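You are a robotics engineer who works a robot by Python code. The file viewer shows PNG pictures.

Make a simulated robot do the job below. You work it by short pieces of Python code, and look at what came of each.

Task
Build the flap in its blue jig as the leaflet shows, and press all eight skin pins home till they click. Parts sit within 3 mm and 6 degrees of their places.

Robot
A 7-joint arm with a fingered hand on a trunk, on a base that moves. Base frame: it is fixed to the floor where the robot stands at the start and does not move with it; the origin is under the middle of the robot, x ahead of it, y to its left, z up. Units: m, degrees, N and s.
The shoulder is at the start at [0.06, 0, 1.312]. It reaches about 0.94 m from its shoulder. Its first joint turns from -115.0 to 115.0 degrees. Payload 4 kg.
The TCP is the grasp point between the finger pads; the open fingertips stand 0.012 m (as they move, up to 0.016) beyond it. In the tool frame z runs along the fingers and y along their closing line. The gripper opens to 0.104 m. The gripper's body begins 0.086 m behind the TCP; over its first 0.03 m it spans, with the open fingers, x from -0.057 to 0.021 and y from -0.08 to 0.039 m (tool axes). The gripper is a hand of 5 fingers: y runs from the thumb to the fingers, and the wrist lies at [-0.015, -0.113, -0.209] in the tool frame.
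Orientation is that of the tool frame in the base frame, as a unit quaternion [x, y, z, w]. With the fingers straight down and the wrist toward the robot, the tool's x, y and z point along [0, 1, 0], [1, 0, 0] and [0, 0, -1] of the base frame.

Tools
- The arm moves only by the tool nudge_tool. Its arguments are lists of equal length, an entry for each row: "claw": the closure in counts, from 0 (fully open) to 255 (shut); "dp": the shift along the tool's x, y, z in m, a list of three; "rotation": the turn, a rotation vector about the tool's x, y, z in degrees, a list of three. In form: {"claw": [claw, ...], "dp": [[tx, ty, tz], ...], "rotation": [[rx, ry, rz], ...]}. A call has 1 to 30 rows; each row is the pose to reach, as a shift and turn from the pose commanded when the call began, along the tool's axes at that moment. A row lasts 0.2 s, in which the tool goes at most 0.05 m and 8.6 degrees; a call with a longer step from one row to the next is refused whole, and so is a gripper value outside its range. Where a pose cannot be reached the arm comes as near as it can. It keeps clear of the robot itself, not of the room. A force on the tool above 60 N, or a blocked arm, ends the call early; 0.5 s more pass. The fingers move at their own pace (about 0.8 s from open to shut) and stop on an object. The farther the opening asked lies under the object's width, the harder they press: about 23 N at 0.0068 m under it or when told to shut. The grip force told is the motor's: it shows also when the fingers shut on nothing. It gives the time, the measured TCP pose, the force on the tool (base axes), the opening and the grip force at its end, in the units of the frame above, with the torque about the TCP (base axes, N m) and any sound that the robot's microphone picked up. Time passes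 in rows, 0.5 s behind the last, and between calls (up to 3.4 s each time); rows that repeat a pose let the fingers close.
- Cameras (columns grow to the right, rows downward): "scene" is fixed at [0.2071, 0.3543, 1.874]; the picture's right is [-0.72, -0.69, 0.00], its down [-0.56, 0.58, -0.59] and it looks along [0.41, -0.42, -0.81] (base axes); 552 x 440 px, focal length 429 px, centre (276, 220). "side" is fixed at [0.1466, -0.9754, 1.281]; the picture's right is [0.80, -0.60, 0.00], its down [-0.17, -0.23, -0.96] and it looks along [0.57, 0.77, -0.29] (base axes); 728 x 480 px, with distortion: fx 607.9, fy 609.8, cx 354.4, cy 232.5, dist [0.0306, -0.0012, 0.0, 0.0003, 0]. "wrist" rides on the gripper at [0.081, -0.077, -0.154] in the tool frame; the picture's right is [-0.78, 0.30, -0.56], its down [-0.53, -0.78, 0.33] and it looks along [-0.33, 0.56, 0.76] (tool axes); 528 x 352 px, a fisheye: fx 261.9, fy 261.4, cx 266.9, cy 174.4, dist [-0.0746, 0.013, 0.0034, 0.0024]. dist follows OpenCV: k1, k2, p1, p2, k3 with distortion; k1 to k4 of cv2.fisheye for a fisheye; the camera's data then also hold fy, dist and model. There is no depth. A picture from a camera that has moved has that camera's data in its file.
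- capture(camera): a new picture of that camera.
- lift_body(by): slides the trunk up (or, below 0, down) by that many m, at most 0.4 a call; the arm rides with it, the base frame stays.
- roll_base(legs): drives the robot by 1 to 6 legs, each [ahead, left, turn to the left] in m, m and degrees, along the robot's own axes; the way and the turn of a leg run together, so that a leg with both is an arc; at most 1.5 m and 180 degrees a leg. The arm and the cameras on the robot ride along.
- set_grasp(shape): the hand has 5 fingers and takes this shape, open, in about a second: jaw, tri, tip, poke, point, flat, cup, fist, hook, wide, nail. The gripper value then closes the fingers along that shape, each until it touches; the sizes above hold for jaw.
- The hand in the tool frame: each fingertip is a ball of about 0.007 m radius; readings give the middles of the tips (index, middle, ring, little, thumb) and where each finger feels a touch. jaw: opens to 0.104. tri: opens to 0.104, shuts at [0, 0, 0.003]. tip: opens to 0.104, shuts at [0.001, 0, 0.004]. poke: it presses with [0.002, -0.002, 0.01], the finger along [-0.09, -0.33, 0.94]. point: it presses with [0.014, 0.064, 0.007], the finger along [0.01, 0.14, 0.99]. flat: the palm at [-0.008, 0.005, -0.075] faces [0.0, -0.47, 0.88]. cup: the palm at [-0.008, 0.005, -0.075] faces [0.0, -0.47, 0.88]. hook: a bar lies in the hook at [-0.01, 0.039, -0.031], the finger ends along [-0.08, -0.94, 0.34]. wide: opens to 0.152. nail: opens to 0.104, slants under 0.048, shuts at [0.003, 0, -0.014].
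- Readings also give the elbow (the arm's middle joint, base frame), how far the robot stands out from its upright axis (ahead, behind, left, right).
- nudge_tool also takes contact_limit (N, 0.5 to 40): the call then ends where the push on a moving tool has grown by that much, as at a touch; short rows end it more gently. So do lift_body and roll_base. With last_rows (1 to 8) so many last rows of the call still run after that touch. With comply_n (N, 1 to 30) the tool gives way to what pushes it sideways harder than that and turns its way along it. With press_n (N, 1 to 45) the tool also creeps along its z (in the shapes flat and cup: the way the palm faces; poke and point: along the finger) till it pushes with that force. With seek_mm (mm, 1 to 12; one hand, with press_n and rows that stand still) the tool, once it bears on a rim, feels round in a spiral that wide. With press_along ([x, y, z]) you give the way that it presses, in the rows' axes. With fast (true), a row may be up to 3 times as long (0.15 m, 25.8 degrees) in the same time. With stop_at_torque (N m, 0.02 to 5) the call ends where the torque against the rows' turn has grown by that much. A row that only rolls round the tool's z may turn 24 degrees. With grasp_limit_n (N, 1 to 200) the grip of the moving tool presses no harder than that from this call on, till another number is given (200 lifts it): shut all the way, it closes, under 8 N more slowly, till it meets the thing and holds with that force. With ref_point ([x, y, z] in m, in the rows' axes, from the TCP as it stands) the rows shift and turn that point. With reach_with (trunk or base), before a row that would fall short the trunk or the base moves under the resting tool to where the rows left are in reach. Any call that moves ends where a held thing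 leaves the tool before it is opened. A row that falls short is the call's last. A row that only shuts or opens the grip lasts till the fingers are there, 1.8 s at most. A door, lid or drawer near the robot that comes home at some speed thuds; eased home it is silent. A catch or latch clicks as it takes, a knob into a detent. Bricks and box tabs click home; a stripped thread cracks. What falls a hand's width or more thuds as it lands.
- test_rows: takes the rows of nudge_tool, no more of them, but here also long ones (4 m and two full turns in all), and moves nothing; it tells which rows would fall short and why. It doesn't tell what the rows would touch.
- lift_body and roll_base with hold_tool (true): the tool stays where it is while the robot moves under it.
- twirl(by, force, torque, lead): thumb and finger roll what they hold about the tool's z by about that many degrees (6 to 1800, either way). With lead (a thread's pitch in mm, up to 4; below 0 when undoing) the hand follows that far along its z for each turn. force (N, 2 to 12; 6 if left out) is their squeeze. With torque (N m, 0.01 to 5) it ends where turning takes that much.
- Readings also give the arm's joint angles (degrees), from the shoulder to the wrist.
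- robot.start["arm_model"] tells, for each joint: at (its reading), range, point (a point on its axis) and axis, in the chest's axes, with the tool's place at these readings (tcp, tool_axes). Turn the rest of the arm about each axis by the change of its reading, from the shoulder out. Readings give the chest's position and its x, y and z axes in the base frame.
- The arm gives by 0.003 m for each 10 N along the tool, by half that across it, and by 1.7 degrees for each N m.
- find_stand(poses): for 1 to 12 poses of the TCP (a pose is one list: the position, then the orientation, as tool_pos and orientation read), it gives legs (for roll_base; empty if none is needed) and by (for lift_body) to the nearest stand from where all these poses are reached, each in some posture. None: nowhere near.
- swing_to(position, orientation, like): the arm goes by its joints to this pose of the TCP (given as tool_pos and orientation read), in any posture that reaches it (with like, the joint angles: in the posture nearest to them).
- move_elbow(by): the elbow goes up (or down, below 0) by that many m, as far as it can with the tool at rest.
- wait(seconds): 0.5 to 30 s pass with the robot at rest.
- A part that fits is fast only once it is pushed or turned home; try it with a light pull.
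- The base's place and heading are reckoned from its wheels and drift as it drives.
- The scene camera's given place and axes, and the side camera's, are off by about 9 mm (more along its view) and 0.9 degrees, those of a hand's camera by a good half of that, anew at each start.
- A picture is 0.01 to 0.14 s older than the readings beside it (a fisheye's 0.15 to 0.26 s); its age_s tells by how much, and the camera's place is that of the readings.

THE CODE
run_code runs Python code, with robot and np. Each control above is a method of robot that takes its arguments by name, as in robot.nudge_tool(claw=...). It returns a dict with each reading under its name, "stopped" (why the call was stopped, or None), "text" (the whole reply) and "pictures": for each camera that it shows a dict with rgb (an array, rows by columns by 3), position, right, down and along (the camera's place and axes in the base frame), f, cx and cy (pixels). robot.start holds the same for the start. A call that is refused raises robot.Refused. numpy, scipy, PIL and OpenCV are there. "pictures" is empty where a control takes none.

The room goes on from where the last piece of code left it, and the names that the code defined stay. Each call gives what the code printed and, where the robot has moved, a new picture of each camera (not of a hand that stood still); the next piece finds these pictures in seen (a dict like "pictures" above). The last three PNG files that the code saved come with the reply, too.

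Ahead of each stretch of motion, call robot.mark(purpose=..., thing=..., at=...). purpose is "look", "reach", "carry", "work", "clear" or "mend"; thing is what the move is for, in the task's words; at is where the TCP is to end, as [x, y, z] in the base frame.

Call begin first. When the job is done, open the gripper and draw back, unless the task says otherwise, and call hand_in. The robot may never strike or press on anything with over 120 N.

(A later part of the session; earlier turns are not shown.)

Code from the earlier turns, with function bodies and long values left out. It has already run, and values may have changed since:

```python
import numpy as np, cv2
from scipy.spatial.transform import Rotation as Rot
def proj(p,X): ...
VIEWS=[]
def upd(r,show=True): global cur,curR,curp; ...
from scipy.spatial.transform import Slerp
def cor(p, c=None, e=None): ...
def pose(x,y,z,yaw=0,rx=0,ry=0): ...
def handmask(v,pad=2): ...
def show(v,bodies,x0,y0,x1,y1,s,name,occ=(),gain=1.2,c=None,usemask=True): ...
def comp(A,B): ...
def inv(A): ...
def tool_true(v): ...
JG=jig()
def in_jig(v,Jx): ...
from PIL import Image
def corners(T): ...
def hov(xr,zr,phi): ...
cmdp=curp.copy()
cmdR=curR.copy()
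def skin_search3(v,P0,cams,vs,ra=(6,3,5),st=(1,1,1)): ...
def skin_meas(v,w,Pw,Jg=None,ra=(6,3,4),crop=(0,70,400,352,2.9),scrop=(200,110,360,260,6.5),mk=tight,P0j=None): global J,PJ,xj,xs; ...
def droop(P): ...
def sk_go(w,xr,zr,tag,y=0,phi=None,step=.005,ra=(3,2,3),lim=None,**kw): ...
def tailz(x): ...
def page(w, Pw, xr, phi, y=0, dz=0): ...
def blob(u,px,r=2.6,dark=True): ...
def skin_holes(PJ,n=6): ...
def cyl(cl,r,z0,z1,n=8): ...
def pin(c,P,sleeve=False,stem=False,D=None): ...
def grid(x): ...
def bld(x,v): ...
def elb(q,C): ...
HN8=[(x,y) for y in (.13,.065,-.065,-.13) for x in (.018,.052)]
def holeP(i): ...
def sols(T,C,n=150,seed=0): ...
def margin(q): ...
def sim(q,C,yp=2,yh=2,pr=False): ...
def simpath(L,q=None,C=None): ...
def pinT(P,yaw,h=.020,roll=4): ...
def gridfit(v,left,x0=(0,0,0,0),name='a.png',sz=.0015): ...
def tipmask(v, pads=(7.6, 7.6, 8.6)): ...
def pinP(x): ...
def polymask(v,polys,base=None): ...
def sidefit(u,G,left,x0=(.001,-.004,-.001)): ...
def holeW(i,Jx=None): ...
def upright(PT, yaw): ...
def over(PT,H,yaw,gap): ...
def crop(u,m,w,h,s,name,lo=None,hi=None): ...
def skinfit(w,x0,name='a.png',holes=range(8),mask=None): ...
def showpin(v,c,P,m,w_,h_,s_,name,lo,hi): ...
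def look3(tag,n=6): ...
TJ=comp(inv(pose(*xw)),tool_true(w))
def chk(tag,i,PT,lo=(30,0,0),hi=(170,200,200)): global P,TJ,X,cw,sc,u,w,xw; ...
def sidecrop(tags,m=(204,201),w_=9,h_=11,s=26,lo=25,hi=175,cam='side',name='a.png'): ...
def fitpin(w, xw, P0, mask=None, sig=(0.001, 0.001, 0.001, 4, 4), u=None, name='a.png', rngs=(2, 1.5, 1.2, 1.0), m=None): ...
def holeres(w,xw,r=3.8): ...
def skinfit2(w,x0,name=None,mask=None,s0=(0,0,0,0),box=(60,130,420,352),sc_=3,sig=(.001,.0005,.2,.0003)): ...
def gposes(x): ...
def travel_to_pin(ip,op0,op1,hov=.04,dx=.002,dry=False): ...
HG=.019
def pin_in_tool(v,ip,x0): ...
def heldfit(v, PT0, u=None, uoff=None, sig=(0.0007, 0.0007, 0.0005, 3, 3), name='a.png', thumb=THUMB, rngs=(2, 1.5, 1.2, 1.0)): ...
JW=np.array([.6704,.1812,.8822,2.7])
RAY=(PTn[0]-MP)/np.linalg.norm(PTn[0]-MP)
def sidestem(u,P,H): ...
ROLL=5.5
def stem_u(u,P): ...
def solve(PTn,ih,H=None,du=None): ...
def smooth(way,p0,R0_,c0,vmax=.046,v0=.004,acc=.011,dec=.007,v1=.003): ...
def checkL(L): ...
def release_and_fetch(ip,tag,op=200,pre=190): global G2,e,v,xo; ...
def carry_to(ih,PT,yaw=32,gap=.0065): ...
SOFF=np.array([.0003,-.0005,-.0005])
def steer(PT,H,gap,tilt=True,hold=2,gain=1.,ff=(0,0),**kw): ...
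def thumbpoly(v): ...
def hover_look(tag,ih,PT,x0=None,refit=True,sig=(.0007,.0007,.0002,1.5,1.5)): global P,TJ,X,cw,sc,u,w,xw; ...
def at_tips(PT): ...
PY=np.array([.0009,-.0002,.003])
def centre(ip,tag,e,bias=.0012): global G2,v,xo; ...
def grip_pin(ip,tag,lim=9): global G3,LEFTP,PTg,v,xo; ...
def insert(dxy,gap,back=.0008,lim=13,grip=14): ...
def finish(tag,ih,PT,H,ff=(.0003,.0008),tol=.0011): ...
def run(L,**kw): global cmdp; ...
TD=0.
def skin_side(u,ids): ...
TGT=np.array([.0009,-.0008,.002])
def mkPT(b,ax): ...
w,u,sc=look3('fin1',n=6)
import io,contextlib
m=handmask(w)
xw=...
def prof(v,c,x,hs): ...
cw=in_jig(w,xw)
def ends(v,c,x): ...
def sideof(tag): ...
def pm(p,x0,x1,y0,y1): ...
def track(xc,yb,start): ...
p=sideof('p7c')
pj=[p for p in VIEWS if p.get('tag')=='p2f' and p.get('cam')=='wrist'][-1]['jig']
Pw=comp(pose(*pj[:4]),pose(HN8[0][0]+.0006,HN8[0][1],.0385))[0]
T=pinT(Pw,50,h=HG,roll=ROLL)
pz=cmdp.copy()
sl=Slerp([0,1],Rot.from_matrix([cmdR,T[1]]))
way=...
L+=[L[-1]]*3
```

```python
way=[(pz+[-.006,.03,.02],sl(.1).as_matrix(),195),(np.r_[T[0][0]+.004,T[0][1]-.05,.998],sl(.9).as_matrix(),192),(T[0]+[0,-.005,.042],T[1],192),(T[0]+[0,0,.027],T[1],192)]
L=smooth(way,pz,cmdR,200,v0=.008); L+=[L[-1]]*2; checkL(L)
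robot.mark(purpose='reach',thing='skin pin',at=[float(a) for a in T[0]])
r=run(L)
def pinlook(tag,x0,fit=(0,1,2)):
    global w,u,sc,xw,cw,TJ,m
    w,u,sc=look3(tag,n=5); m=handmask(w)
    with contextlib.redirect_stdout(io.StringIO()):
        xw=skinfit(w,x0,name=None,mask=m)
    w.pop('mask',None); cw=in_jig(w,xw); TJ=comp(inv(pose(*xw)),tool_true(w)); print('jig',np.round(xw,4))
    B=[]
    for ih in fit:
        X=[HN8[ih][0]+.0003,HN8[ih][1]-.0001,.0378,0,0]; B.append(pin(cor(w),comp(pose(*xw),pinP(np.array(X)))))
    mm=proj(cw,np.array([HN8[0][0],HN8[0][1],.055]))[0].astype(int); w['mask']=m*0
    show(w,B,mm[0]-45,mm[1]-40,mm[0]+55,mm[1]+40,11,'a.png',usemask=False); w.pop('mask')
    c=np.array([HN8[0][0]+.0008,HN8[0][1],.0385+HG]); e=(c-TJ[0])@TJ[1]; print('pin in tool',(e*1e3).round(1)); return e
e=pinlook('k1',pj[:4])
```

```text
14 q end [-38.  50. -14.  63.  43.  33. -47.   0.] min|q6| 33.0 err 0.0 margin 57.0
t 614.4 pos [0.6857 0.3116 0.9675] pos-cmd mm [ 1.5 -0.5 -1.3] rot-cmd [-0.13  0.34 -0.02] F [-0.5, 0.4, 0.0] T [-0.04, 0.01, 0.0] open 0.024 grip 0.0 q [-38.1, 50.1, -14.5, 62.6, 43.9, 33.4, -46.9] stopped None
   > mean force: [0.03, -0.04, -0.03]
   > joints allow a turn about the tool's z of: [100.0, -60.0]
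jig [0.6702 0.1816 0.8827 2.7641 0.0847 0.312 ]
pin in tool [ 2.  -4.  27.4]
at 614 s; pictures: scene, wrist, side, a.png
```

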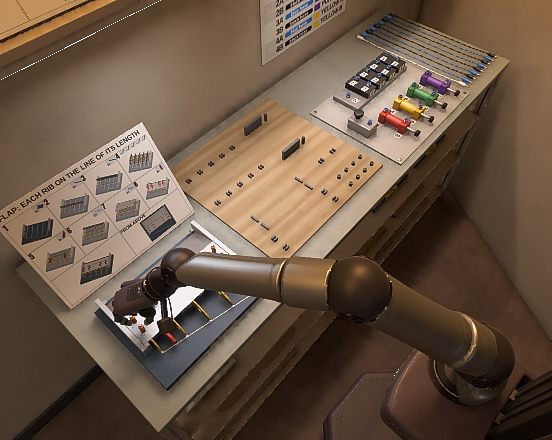

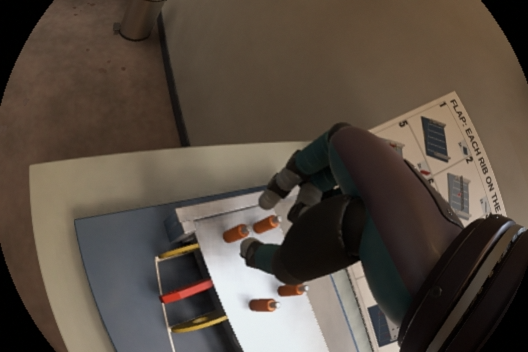

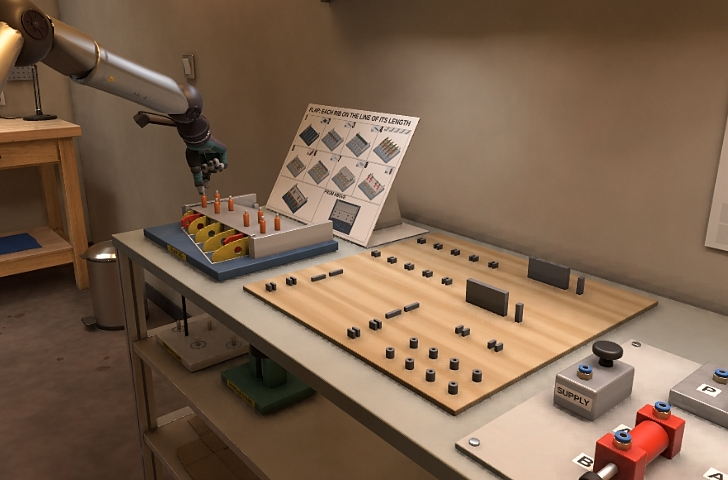

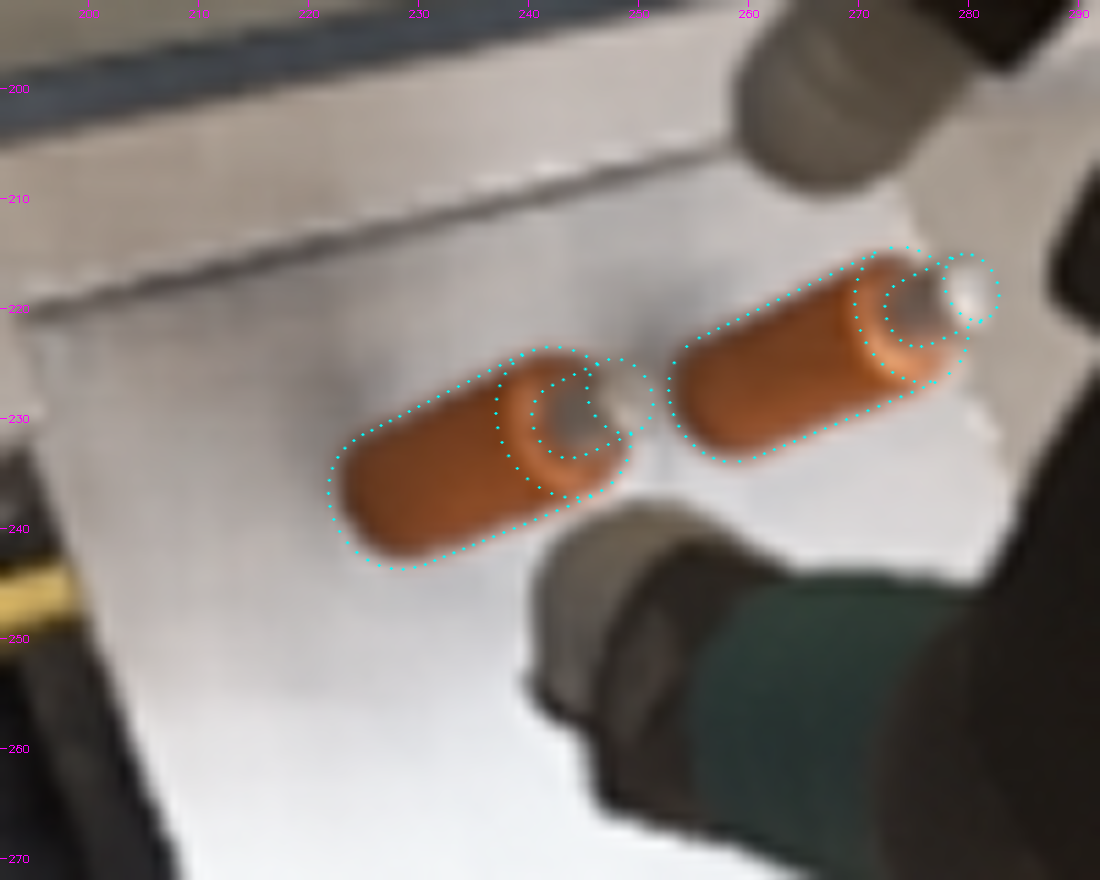

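```python
p0=cmdp.copy(); D=cmdR@(e-TGT); print(D*1e3); p=p0+D
L=[(np.r_[p0[:2]+D[:2]*a,p0[2]+D[2]*b],cmdR,c) for a,b,c in ((.7,.2,192),(1,.55,194),(1,.88,196),(1,1,197),(1,1,197),(1,1,197))]
r=run(L); e=pinlook('k2',xw[:4])
```

```text
[ -1.3229   0.1275 -25.5926]
t 615.8 pos [0.6847 0.3126 0.9434] pos-cmd mm [1.8 0.3 0.2] rot-cmd [-0.06  0.2  -0.02] F [-0.5, 0.1, -0.2] T [-0.03, 0.0, -0.01] open 0.0232 grip 0.0 q [-37.2, 51.5, -12.3, 64.2, 44.9, 30.3, -49.4] stopped None
   > mean force: [-0.03, 0.3, -0.35]
   > joints allow a turn about the tool's z of: [100.0, -60.0]
jig [ 0.6711  0.182   0.8805  2.7349 -0.0222 -0.0114]
pin in tool [0.6 0.2 5.5]
at 616 s; pictures: scene, wrist, side, a.png
```

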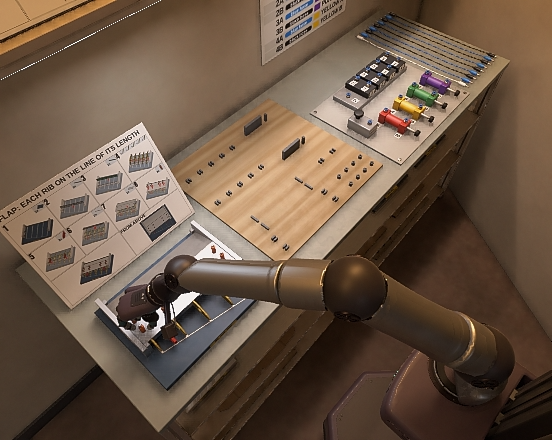

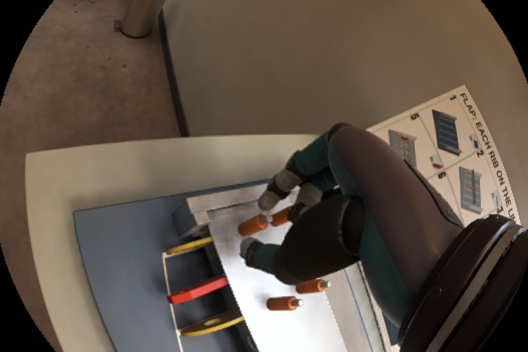

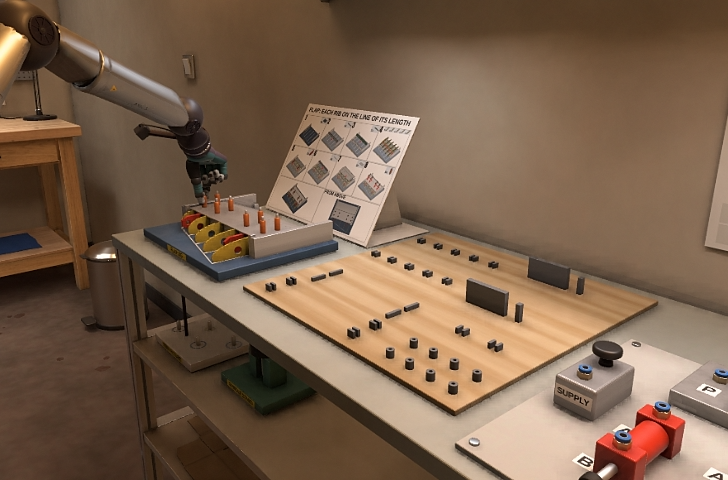

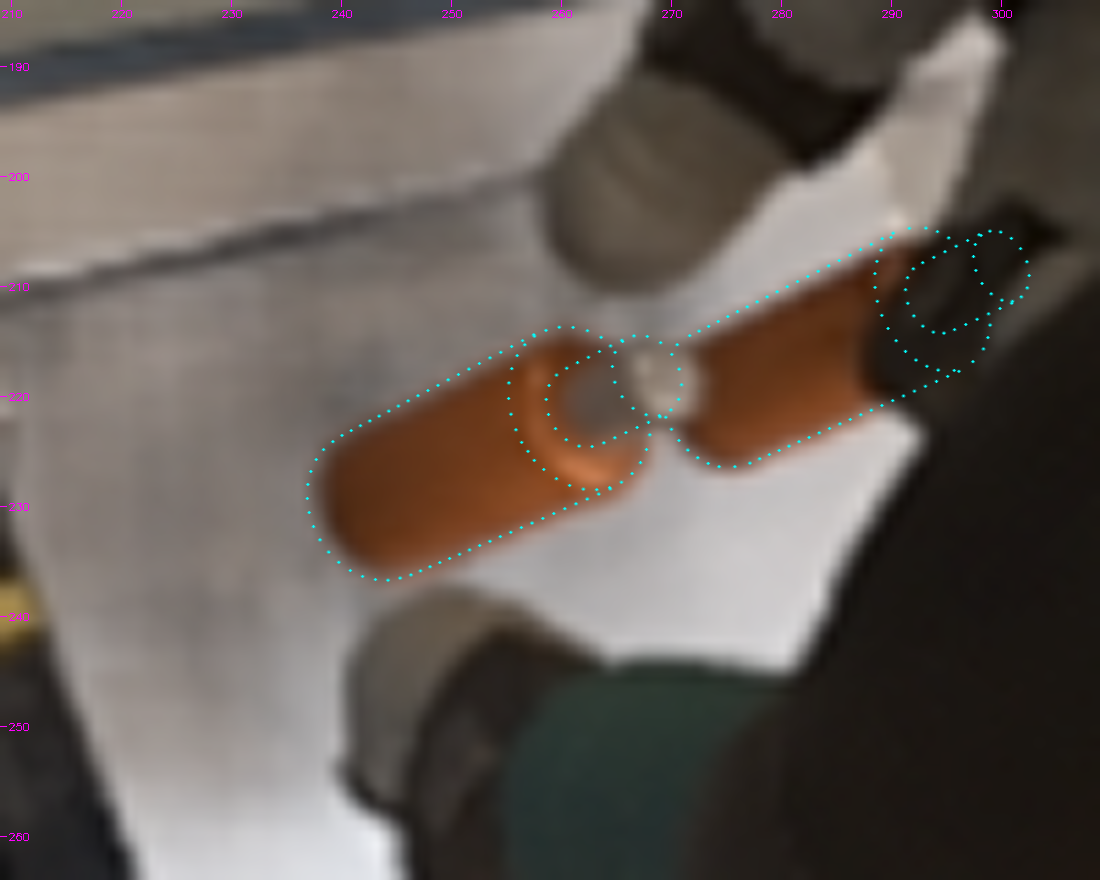

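```python
p=cmdp+[0,0,-.0025]
r=run([(p,cmdR,205),(p,cmdR,215),(p,cmdR,255),(p,cmdR,255)],grasp_limit_n=9); e=pinlook('k3',xw[:4]); print((np.array(cur['fingertips'])[[0,4]]*1e3).round(1).tolist())
wA,uA,xwA=w,u,xw
```

```text
t 617.5 pos [0.6846 0.3104 0.9399] pos-cmd mm [ 1.7 -1.9 -0.8] rot-cmd [-0.13  0.34 -0.02] F [0.1, -1.4, 0.2] T [0.0, 0.0, -0.03] open 0.0102 grip 8.6 q [-37.0, 51.6, -12.1, 64.4, 45.1, 30.0, -49.7] stopped None
   > mean force: [-0.02, -0.12, -0.02]
   > touch: [[0.0024, 0.0071, 0.0029], -, -, -, [0.0012, -0.0049, 0.0026]]
   > joints allow a turn about the tool's z of: [100.0, -60.0]
jig [ 0.6704  0.1816  0.8809  2.672  -0.034  -0.0041]
pin in tool [1.1 1.  1.7]
[[1.8, 11.3, 4.6], [0.1, -9.8, 1.9]]
at 617 s; pictures: scene, wrist, side, a.png
```

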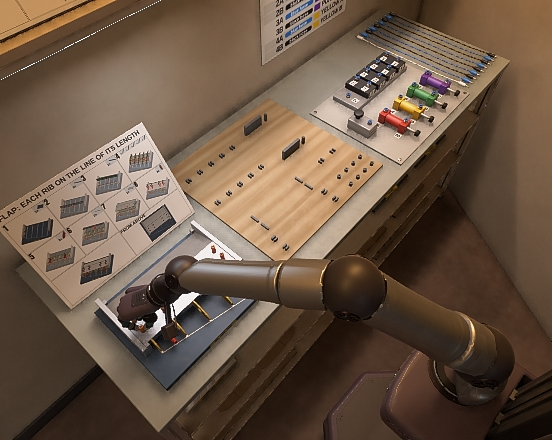

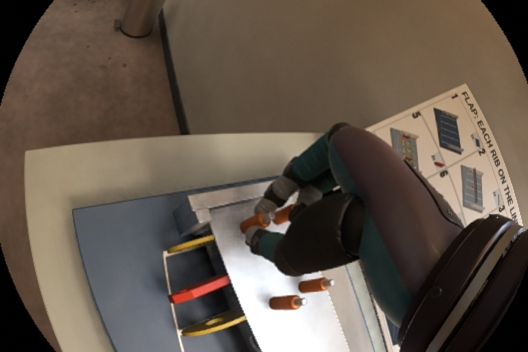

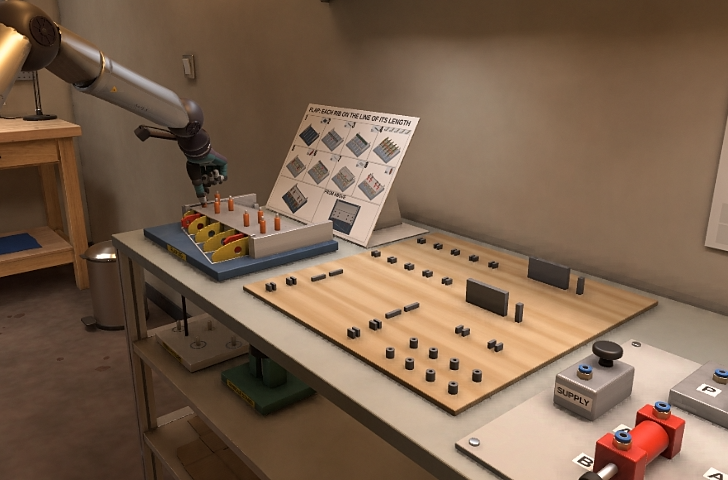

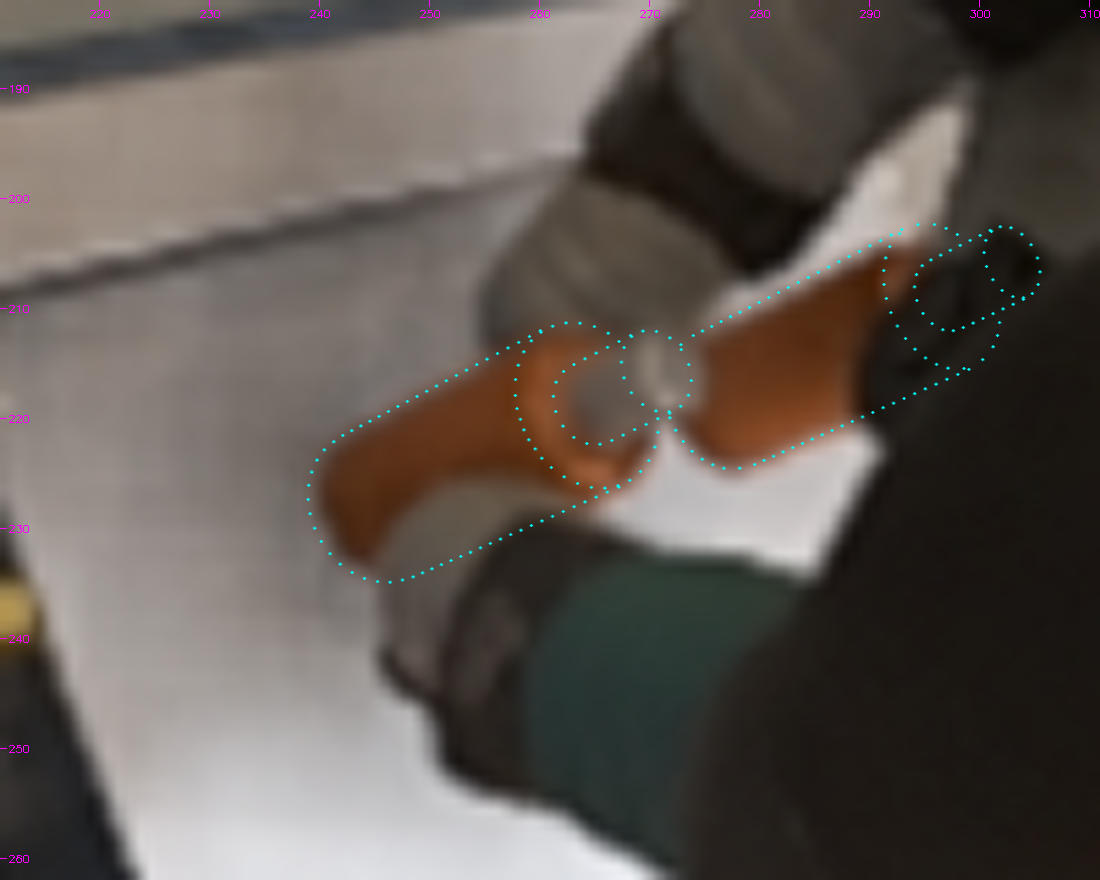

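```python
p=cmdp.copy(); pA=p.copy(); robot.mark(purpose='work',thing='skin pin',at=[float(a) for a in p+[0,0,.003]])
r=run([(p+[0,0,z],cmdR,255) for z in (.001,.002,.003,.003,.003)],contact_limit=2.0)
e=pinlook('k4',xw[:4])
def diffim(a,b,box,k):
    A=np.array(Image.fromarray(a['rgb']).crop(box).resize(((box[2]-box[0])*k,(box[3]-box[1])*k),Image.BICUBIC)); B=np.array(Image.fromarray(b['rgb']).crop(box).resize(((box[2]-box[0])*k,(box[3]-box[1])*k),Image.BICUBIC))
    return np.clip(np.vstack([A,B])*1.3,0,255).astype(np.uint8)
Image.fromarray(diffim(uA,u,(175,185,285,240),10)).save('b.png'); Image.fromarray(diffim(wA,w,(160,180,345,320),4)).save('c.png')
```

```text
t 618.6 pos [0.6837 0.3117 0.9428] pos-cmd mm [ 0.8 -0.6 -0.9] rot-cmd [-0.13  0.34 -0.02] F [0.3, -0.3, -1.6] T [-0.04, -0.02, 0.01] open 0.0098 grip 9.4 q [-37.2, 51.3, -12.2, 64.6, 44.9, 30.0, -49.5] stopped None
   > mean force: [0.58, -0.59, -1.34]
   > touch: [[0.0014, 0.0064, 0.0029], -, -, -, [-0.0001, -0.0046, 0.0025]]
   > joints allow a turn about the tool's z of: [100.0, -60.0]
jig [ 0.6704  0.1814  0.8819  2.7184 -0.1208 -0.038 ]
pin in tool [0.1 1.3 3.6]
at 619 s; pictures: scene, wrist, side, a.png, b.png, c.png
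```

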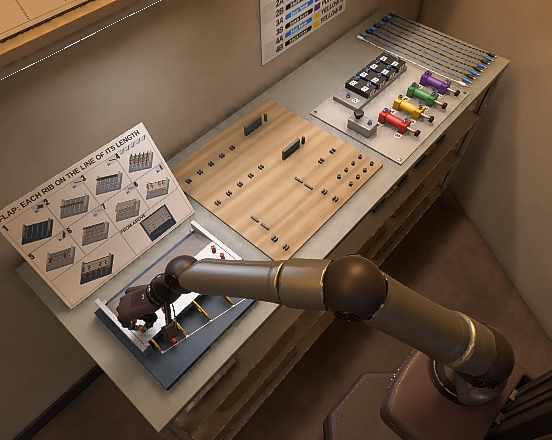

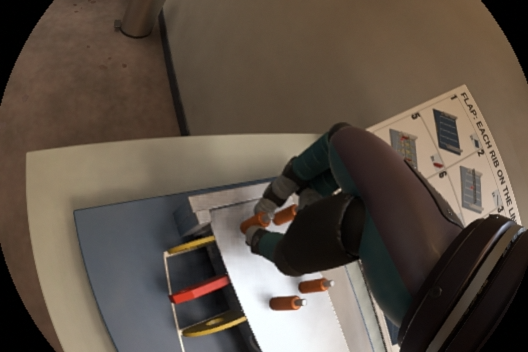

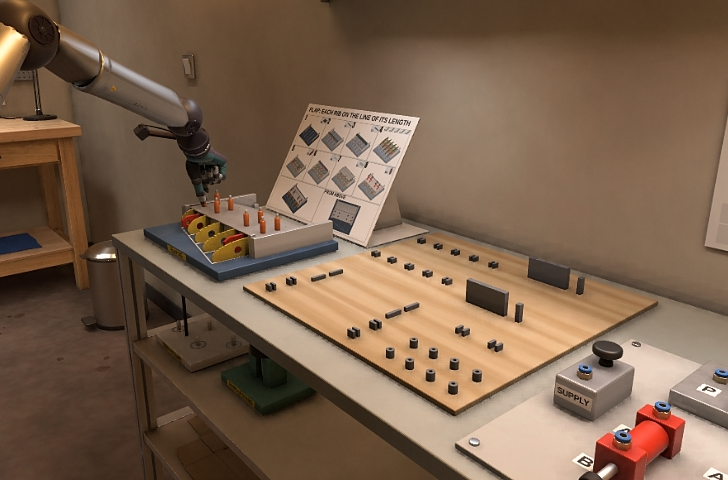

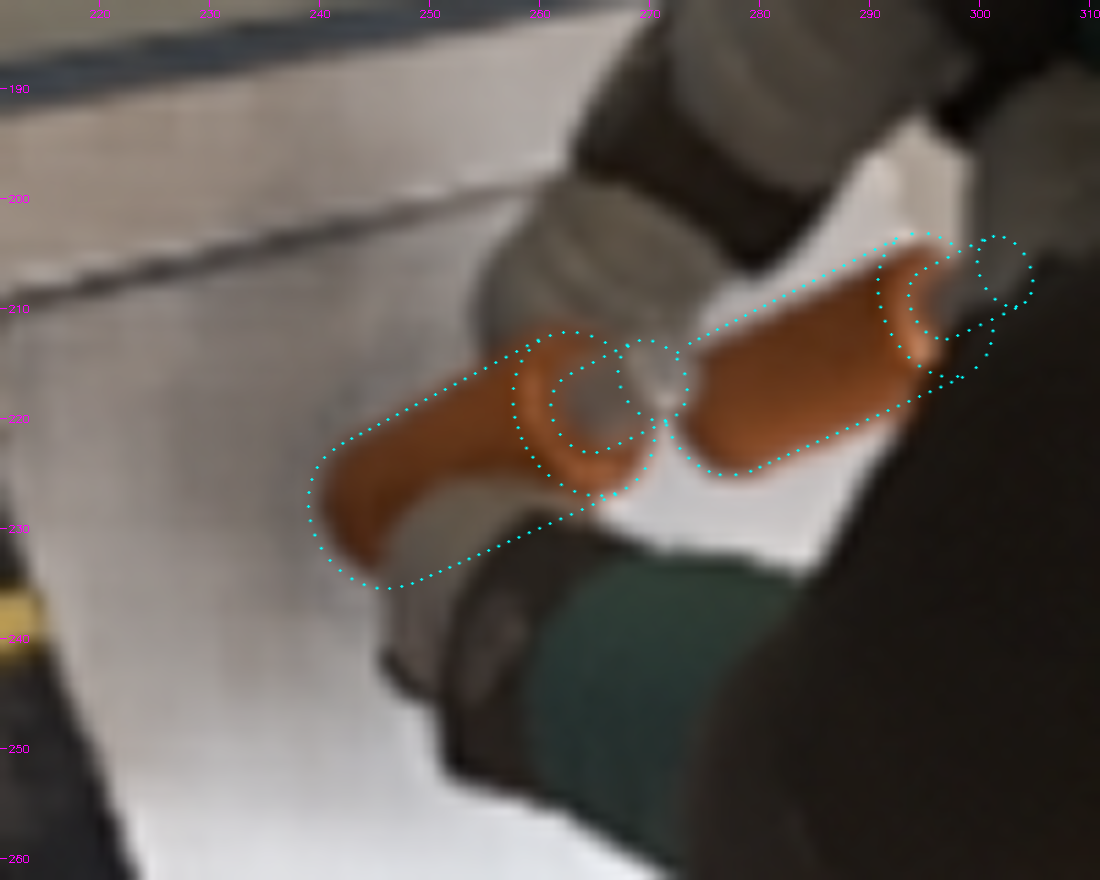

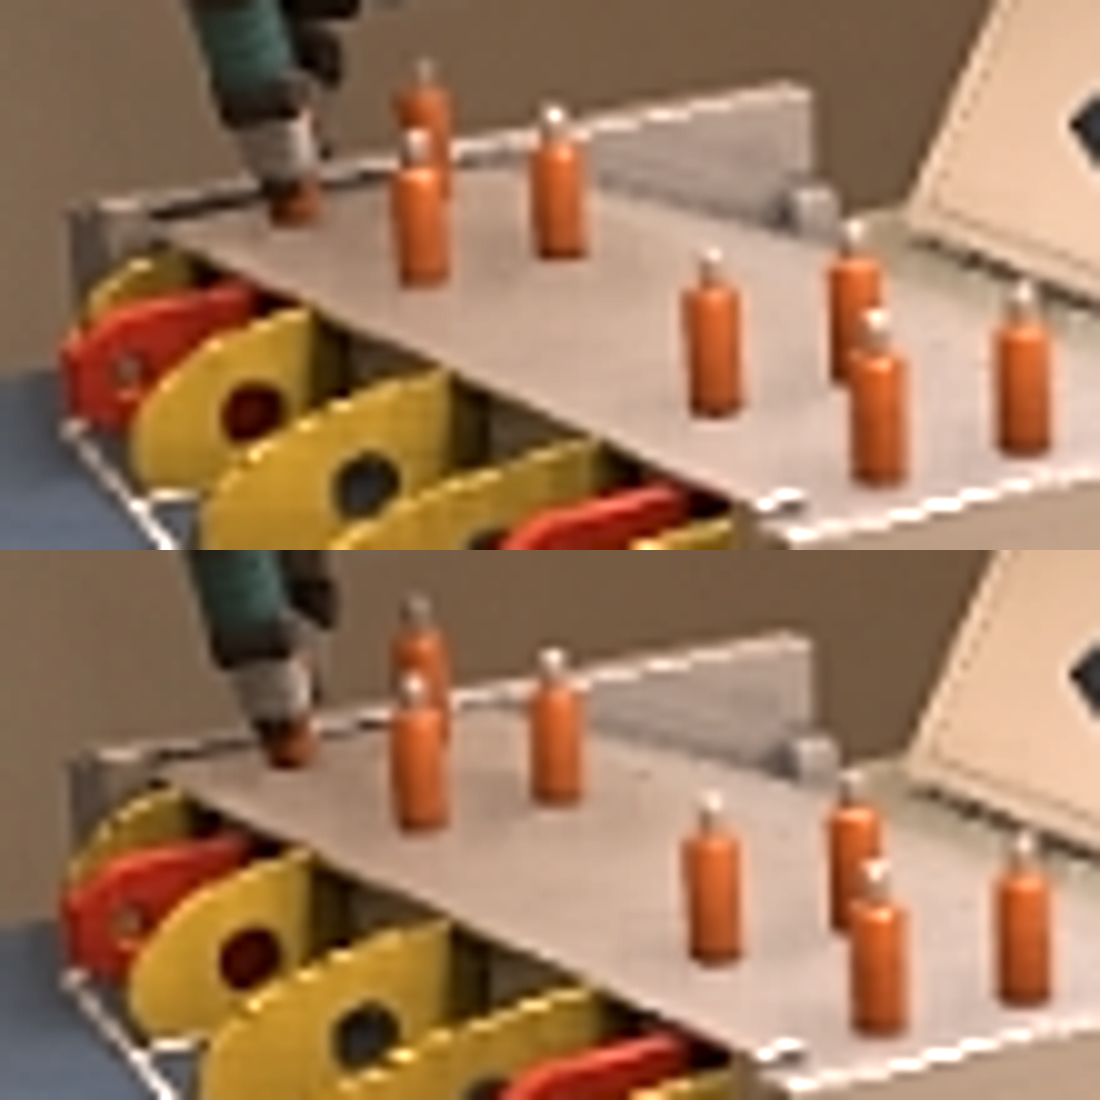

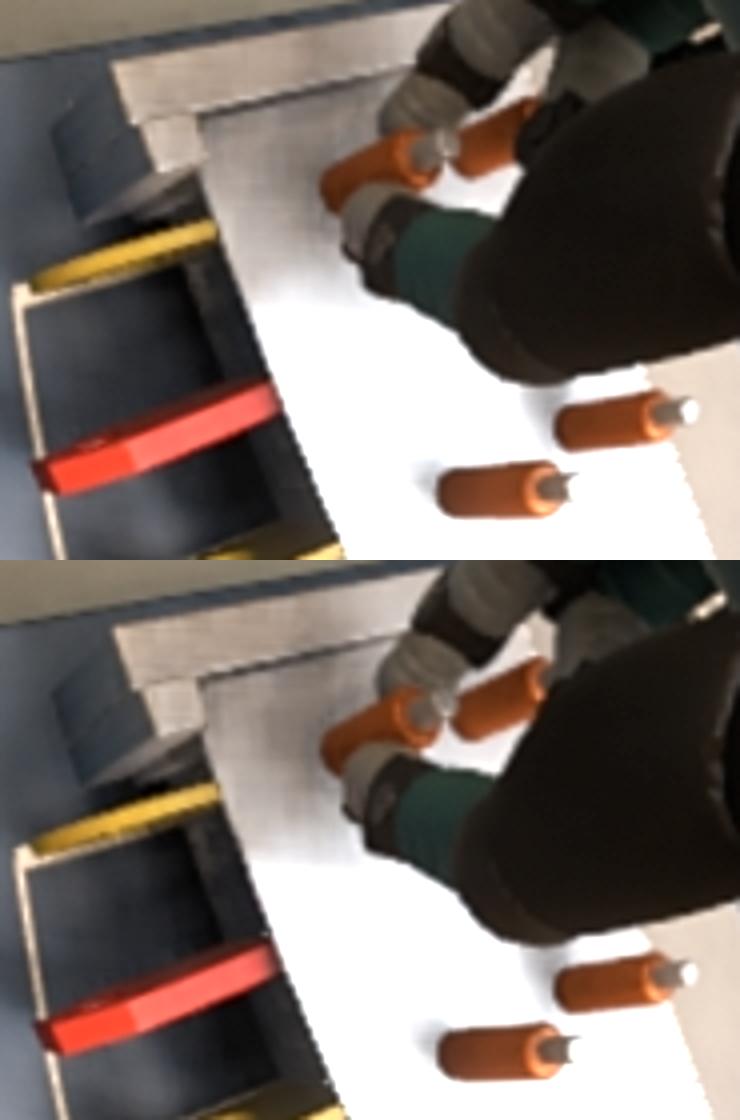

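```python
bx=-.0005*np.r_[np.cos(np.radians(30)),np.sin(np.radians(30)),0]
robot.mark(purpose='work',thing='skin pin',at=[float(a) for a in pA+[0,0,-.003]])
r=run([(pA+bx*a+[0,0,z],cmdR,255) for a,z in ((0,.001),(0,-.001),(.5,-.0035),(1,-.006),(1,-.0085))],contact_limit=13,grasp_limit_n=14)
e=pinlook('k5',xw[:4])
Image.fromarray(diffim(uA,u,(175,185,285,240),10)).save('b.png')
```

```text
t 620.2 pos [0.6827 0.311  0.9373] pos-cmd mm [ 0.2 -1.   5.1] rot-cmd [ 0.11  0.01 -0.02] F [-0.5, -0.8, 8.4] T [0.01, 0.01, 0.0] open 0.0082 grip 14.4 q [-36.7, 51.7, -11.3, 64.8, 45.3, 29.1, -50.3] stopped None
   > touch: [[0.0019, 0.0072, 0.0035], -, -, -, [0.0003, -0.0045, 0.003]]
   > joints allow a turn about the tool's z of: [110.0, -60.0]
jig [ 0.6694  0.181   0.8828  2.6245 -0.0377  0.0131]
pin in tool [ 0.8  0.4 -1.4]
at 620 s; pictures: scene, wrist, side, a.png, b.png
```

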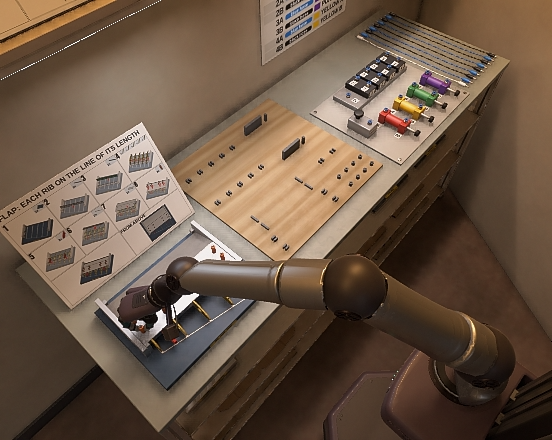

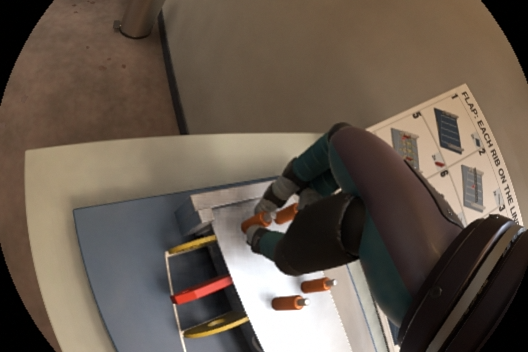

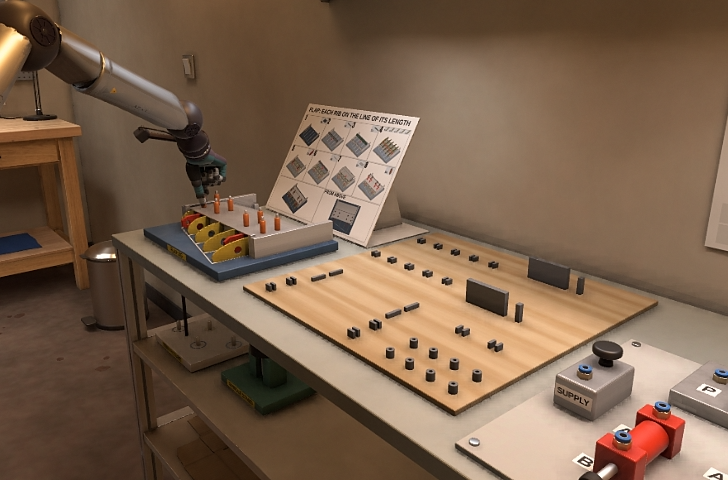

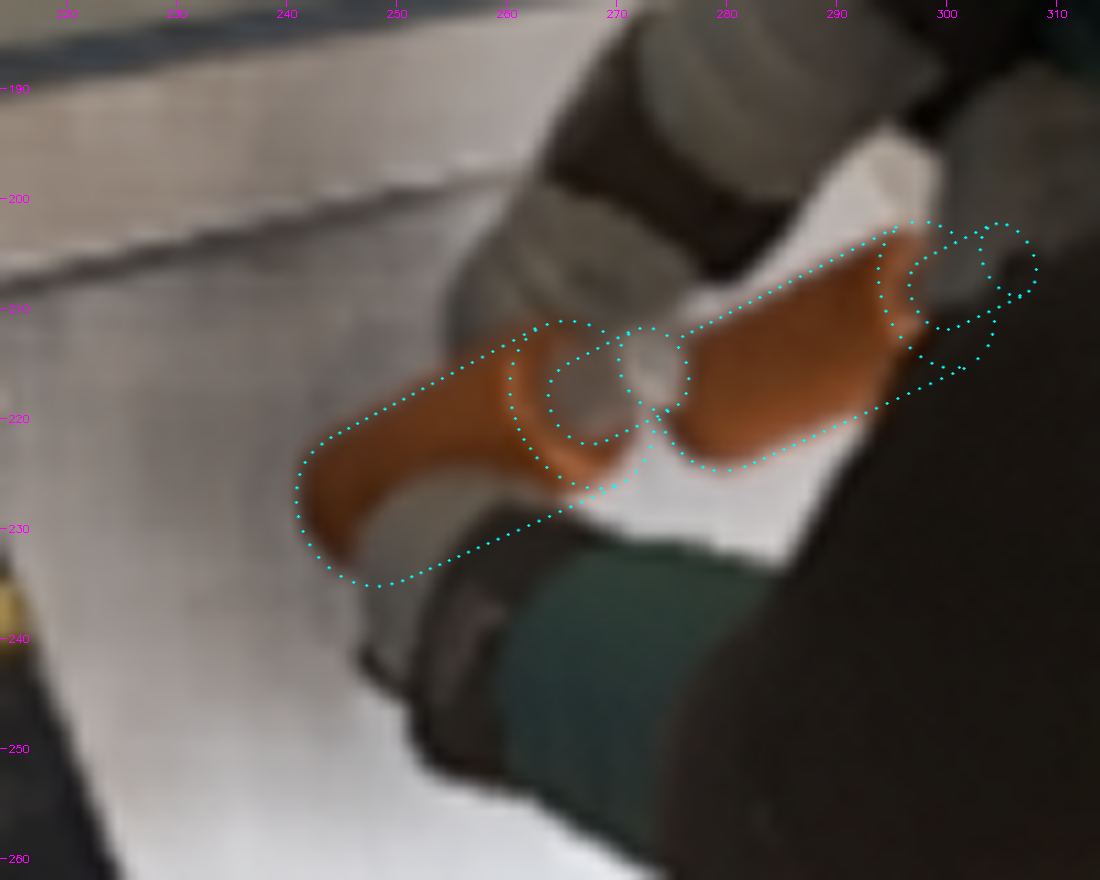

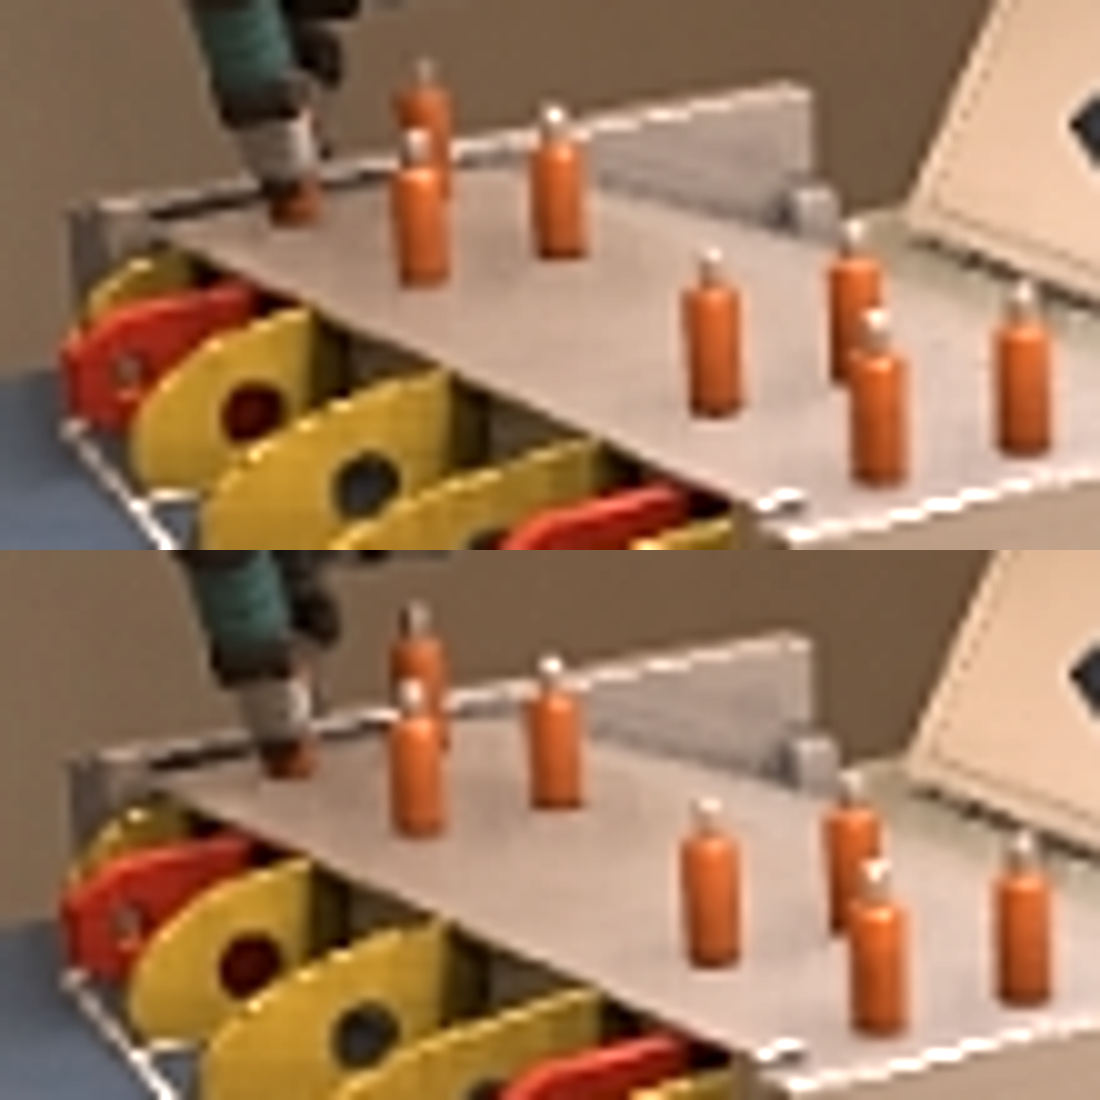

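```python
p=cmdp.copy(); r=run([(p+[.0001,.0002,-.002],cmdR,255),(p+[.0002,.0004,-.004],cmdR,255)],contact_limit=6)
e=pinlook('k6',xw[:4])
```

```text
t 621.3 pos [0.6843 0.3126 0.9362] pos-cmd mm [0. 0. 0.] rot-cmd [ 0.29 -0.18 -0.06] F [0.5, -1.2, 0.4] T [-0.03, -0.02, 0.01] open 0.0075 grip 14.2 q [-36.5, 51.6, -10.7, 65.3, 45.4, 28.3, -50.8] stopped stopped in row 2: the force on the tool changed by as much as was asked; the commanded pose now lies on the row's line, as far along as the tool got
   > touch: [[0.0007, 0.0057, 0.0037], -, -, -, [0.0004, -0.0055, 0.0021]]
   > joints allow a turn about the tool's z of: [100.0, -60.0]
   > stopped in row 2: the force on the tool changed by as much as was asked; the commanded pose now lies on the row's line, as far along as the tool got
jig [ 0.67    0.1794  0.8826  2.6416 -0.0783  0.0115]
pin in tool [ 0.9 -0.2 -4.9]
at 621 s; pictures: scene, wrist, side, a.png
```

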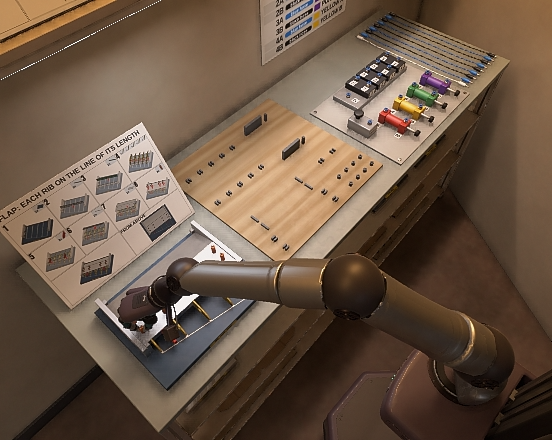

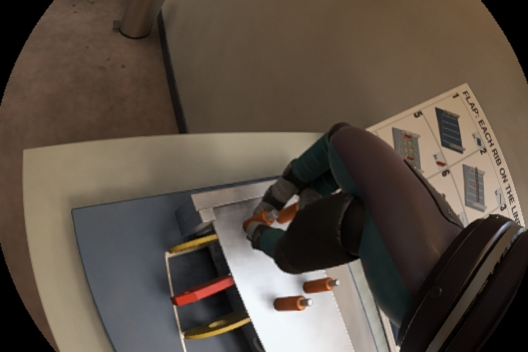

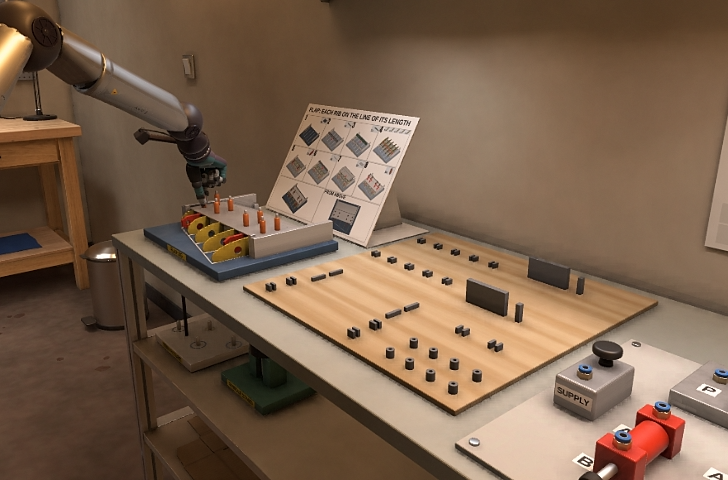

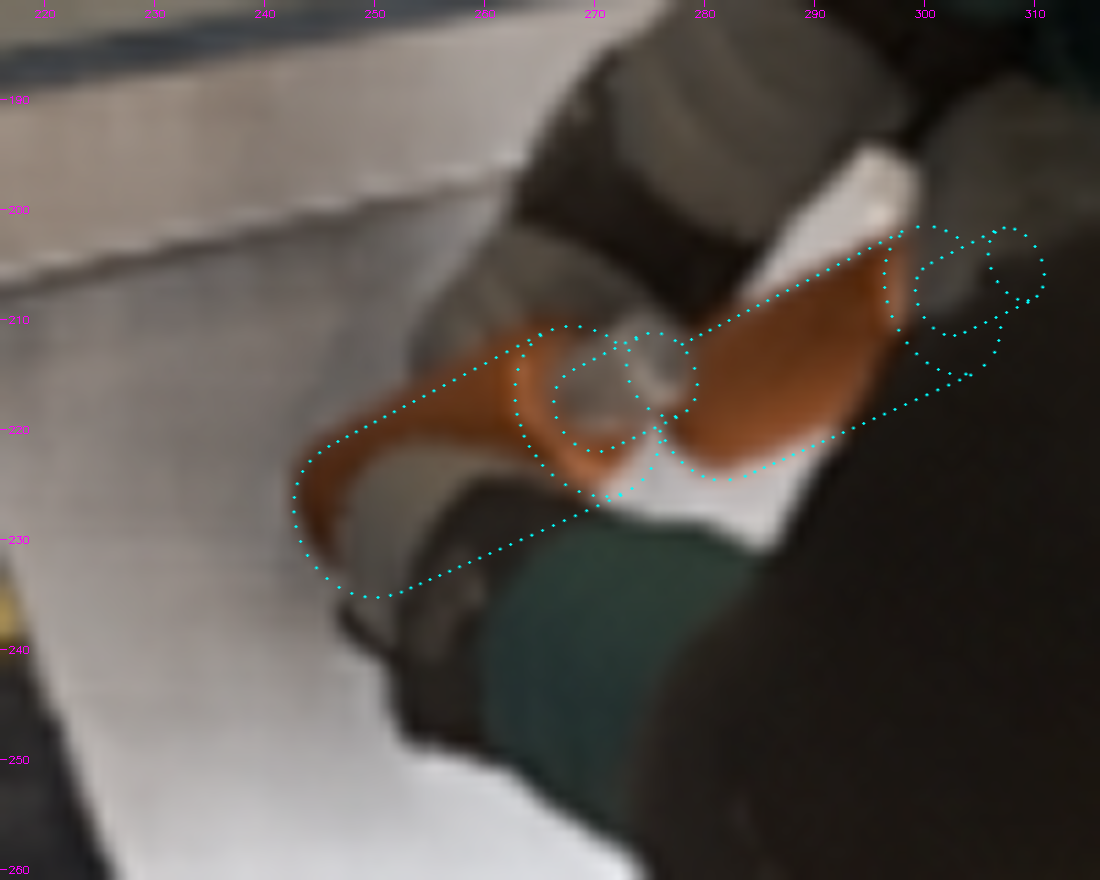

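```python
p0=cmdp.copy(); robot.mark(purpose='clear',thing='skin pin',at=[float(a) for a in p0+[0,0,.06]])
r=run([(p0,cmdR,215),(p0,cmdR,200),(p0+[0,0,.002],cmdR,198),(p0+[0,0,.010],cmdR,198),(p0+[0,0,.026],cmdR,198),(p0+[0,0,.046],cmdR,195),(p0+[0,0,.060],cmdR,185)])
e=pinlook('k7',xw[:4])
Image.fromarray(diffim(sideof('fin1'),u,(175,185,285,240),10)).save('b.png')
Image.fromarray(w['rgb']).crop((60,170,380,352)).resize((1280,728),Image.LANCZOS).save('c.png')
track(231,211,'k'); track(246,226,'k'); track(204,207,'k')
```

```text
t 624.0 pos [0.6851 0.3132 0.9978] pos-cmd mm [2.5 1.  1.6] rot-cmd [-0.23  0.38 -0.06] F [-0.1, -0.7, -1.2] T [0.02, 0.01, 0.02] open 0.0287 grip 0.0 q [-38.5, 47.9, -15.1, 61.4, 40.9, 36.1, -43.4] stopped None
   > joints allow a turn about the tool's z of: [100.0, -60.0]
jig [ 0.671   0.1816  0.8852  2.6501  0.0251 -0.1439]
pin in tool [ 0.5 -4.7 55. ]
Traceback (most recent call last):
  File "code338", line 6, in <module>
    track(231,211,'k'); track(246,226,'k'); track(204,207,'k')
    ~~~~~^^^^^^^^^^^^^
  File "code329", line 4, in track
    if p.get('cam')!='side' or (p['tag'][:2]<start and p['tag']!='fin1') or p['tag'][2] not in 'bcdn': continue
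                                                                            ~~~~~~~~^^^
IndexError: string index out of range
at 624 s; pictures: scene, wrist, side, a.png, b.png, c.png
```

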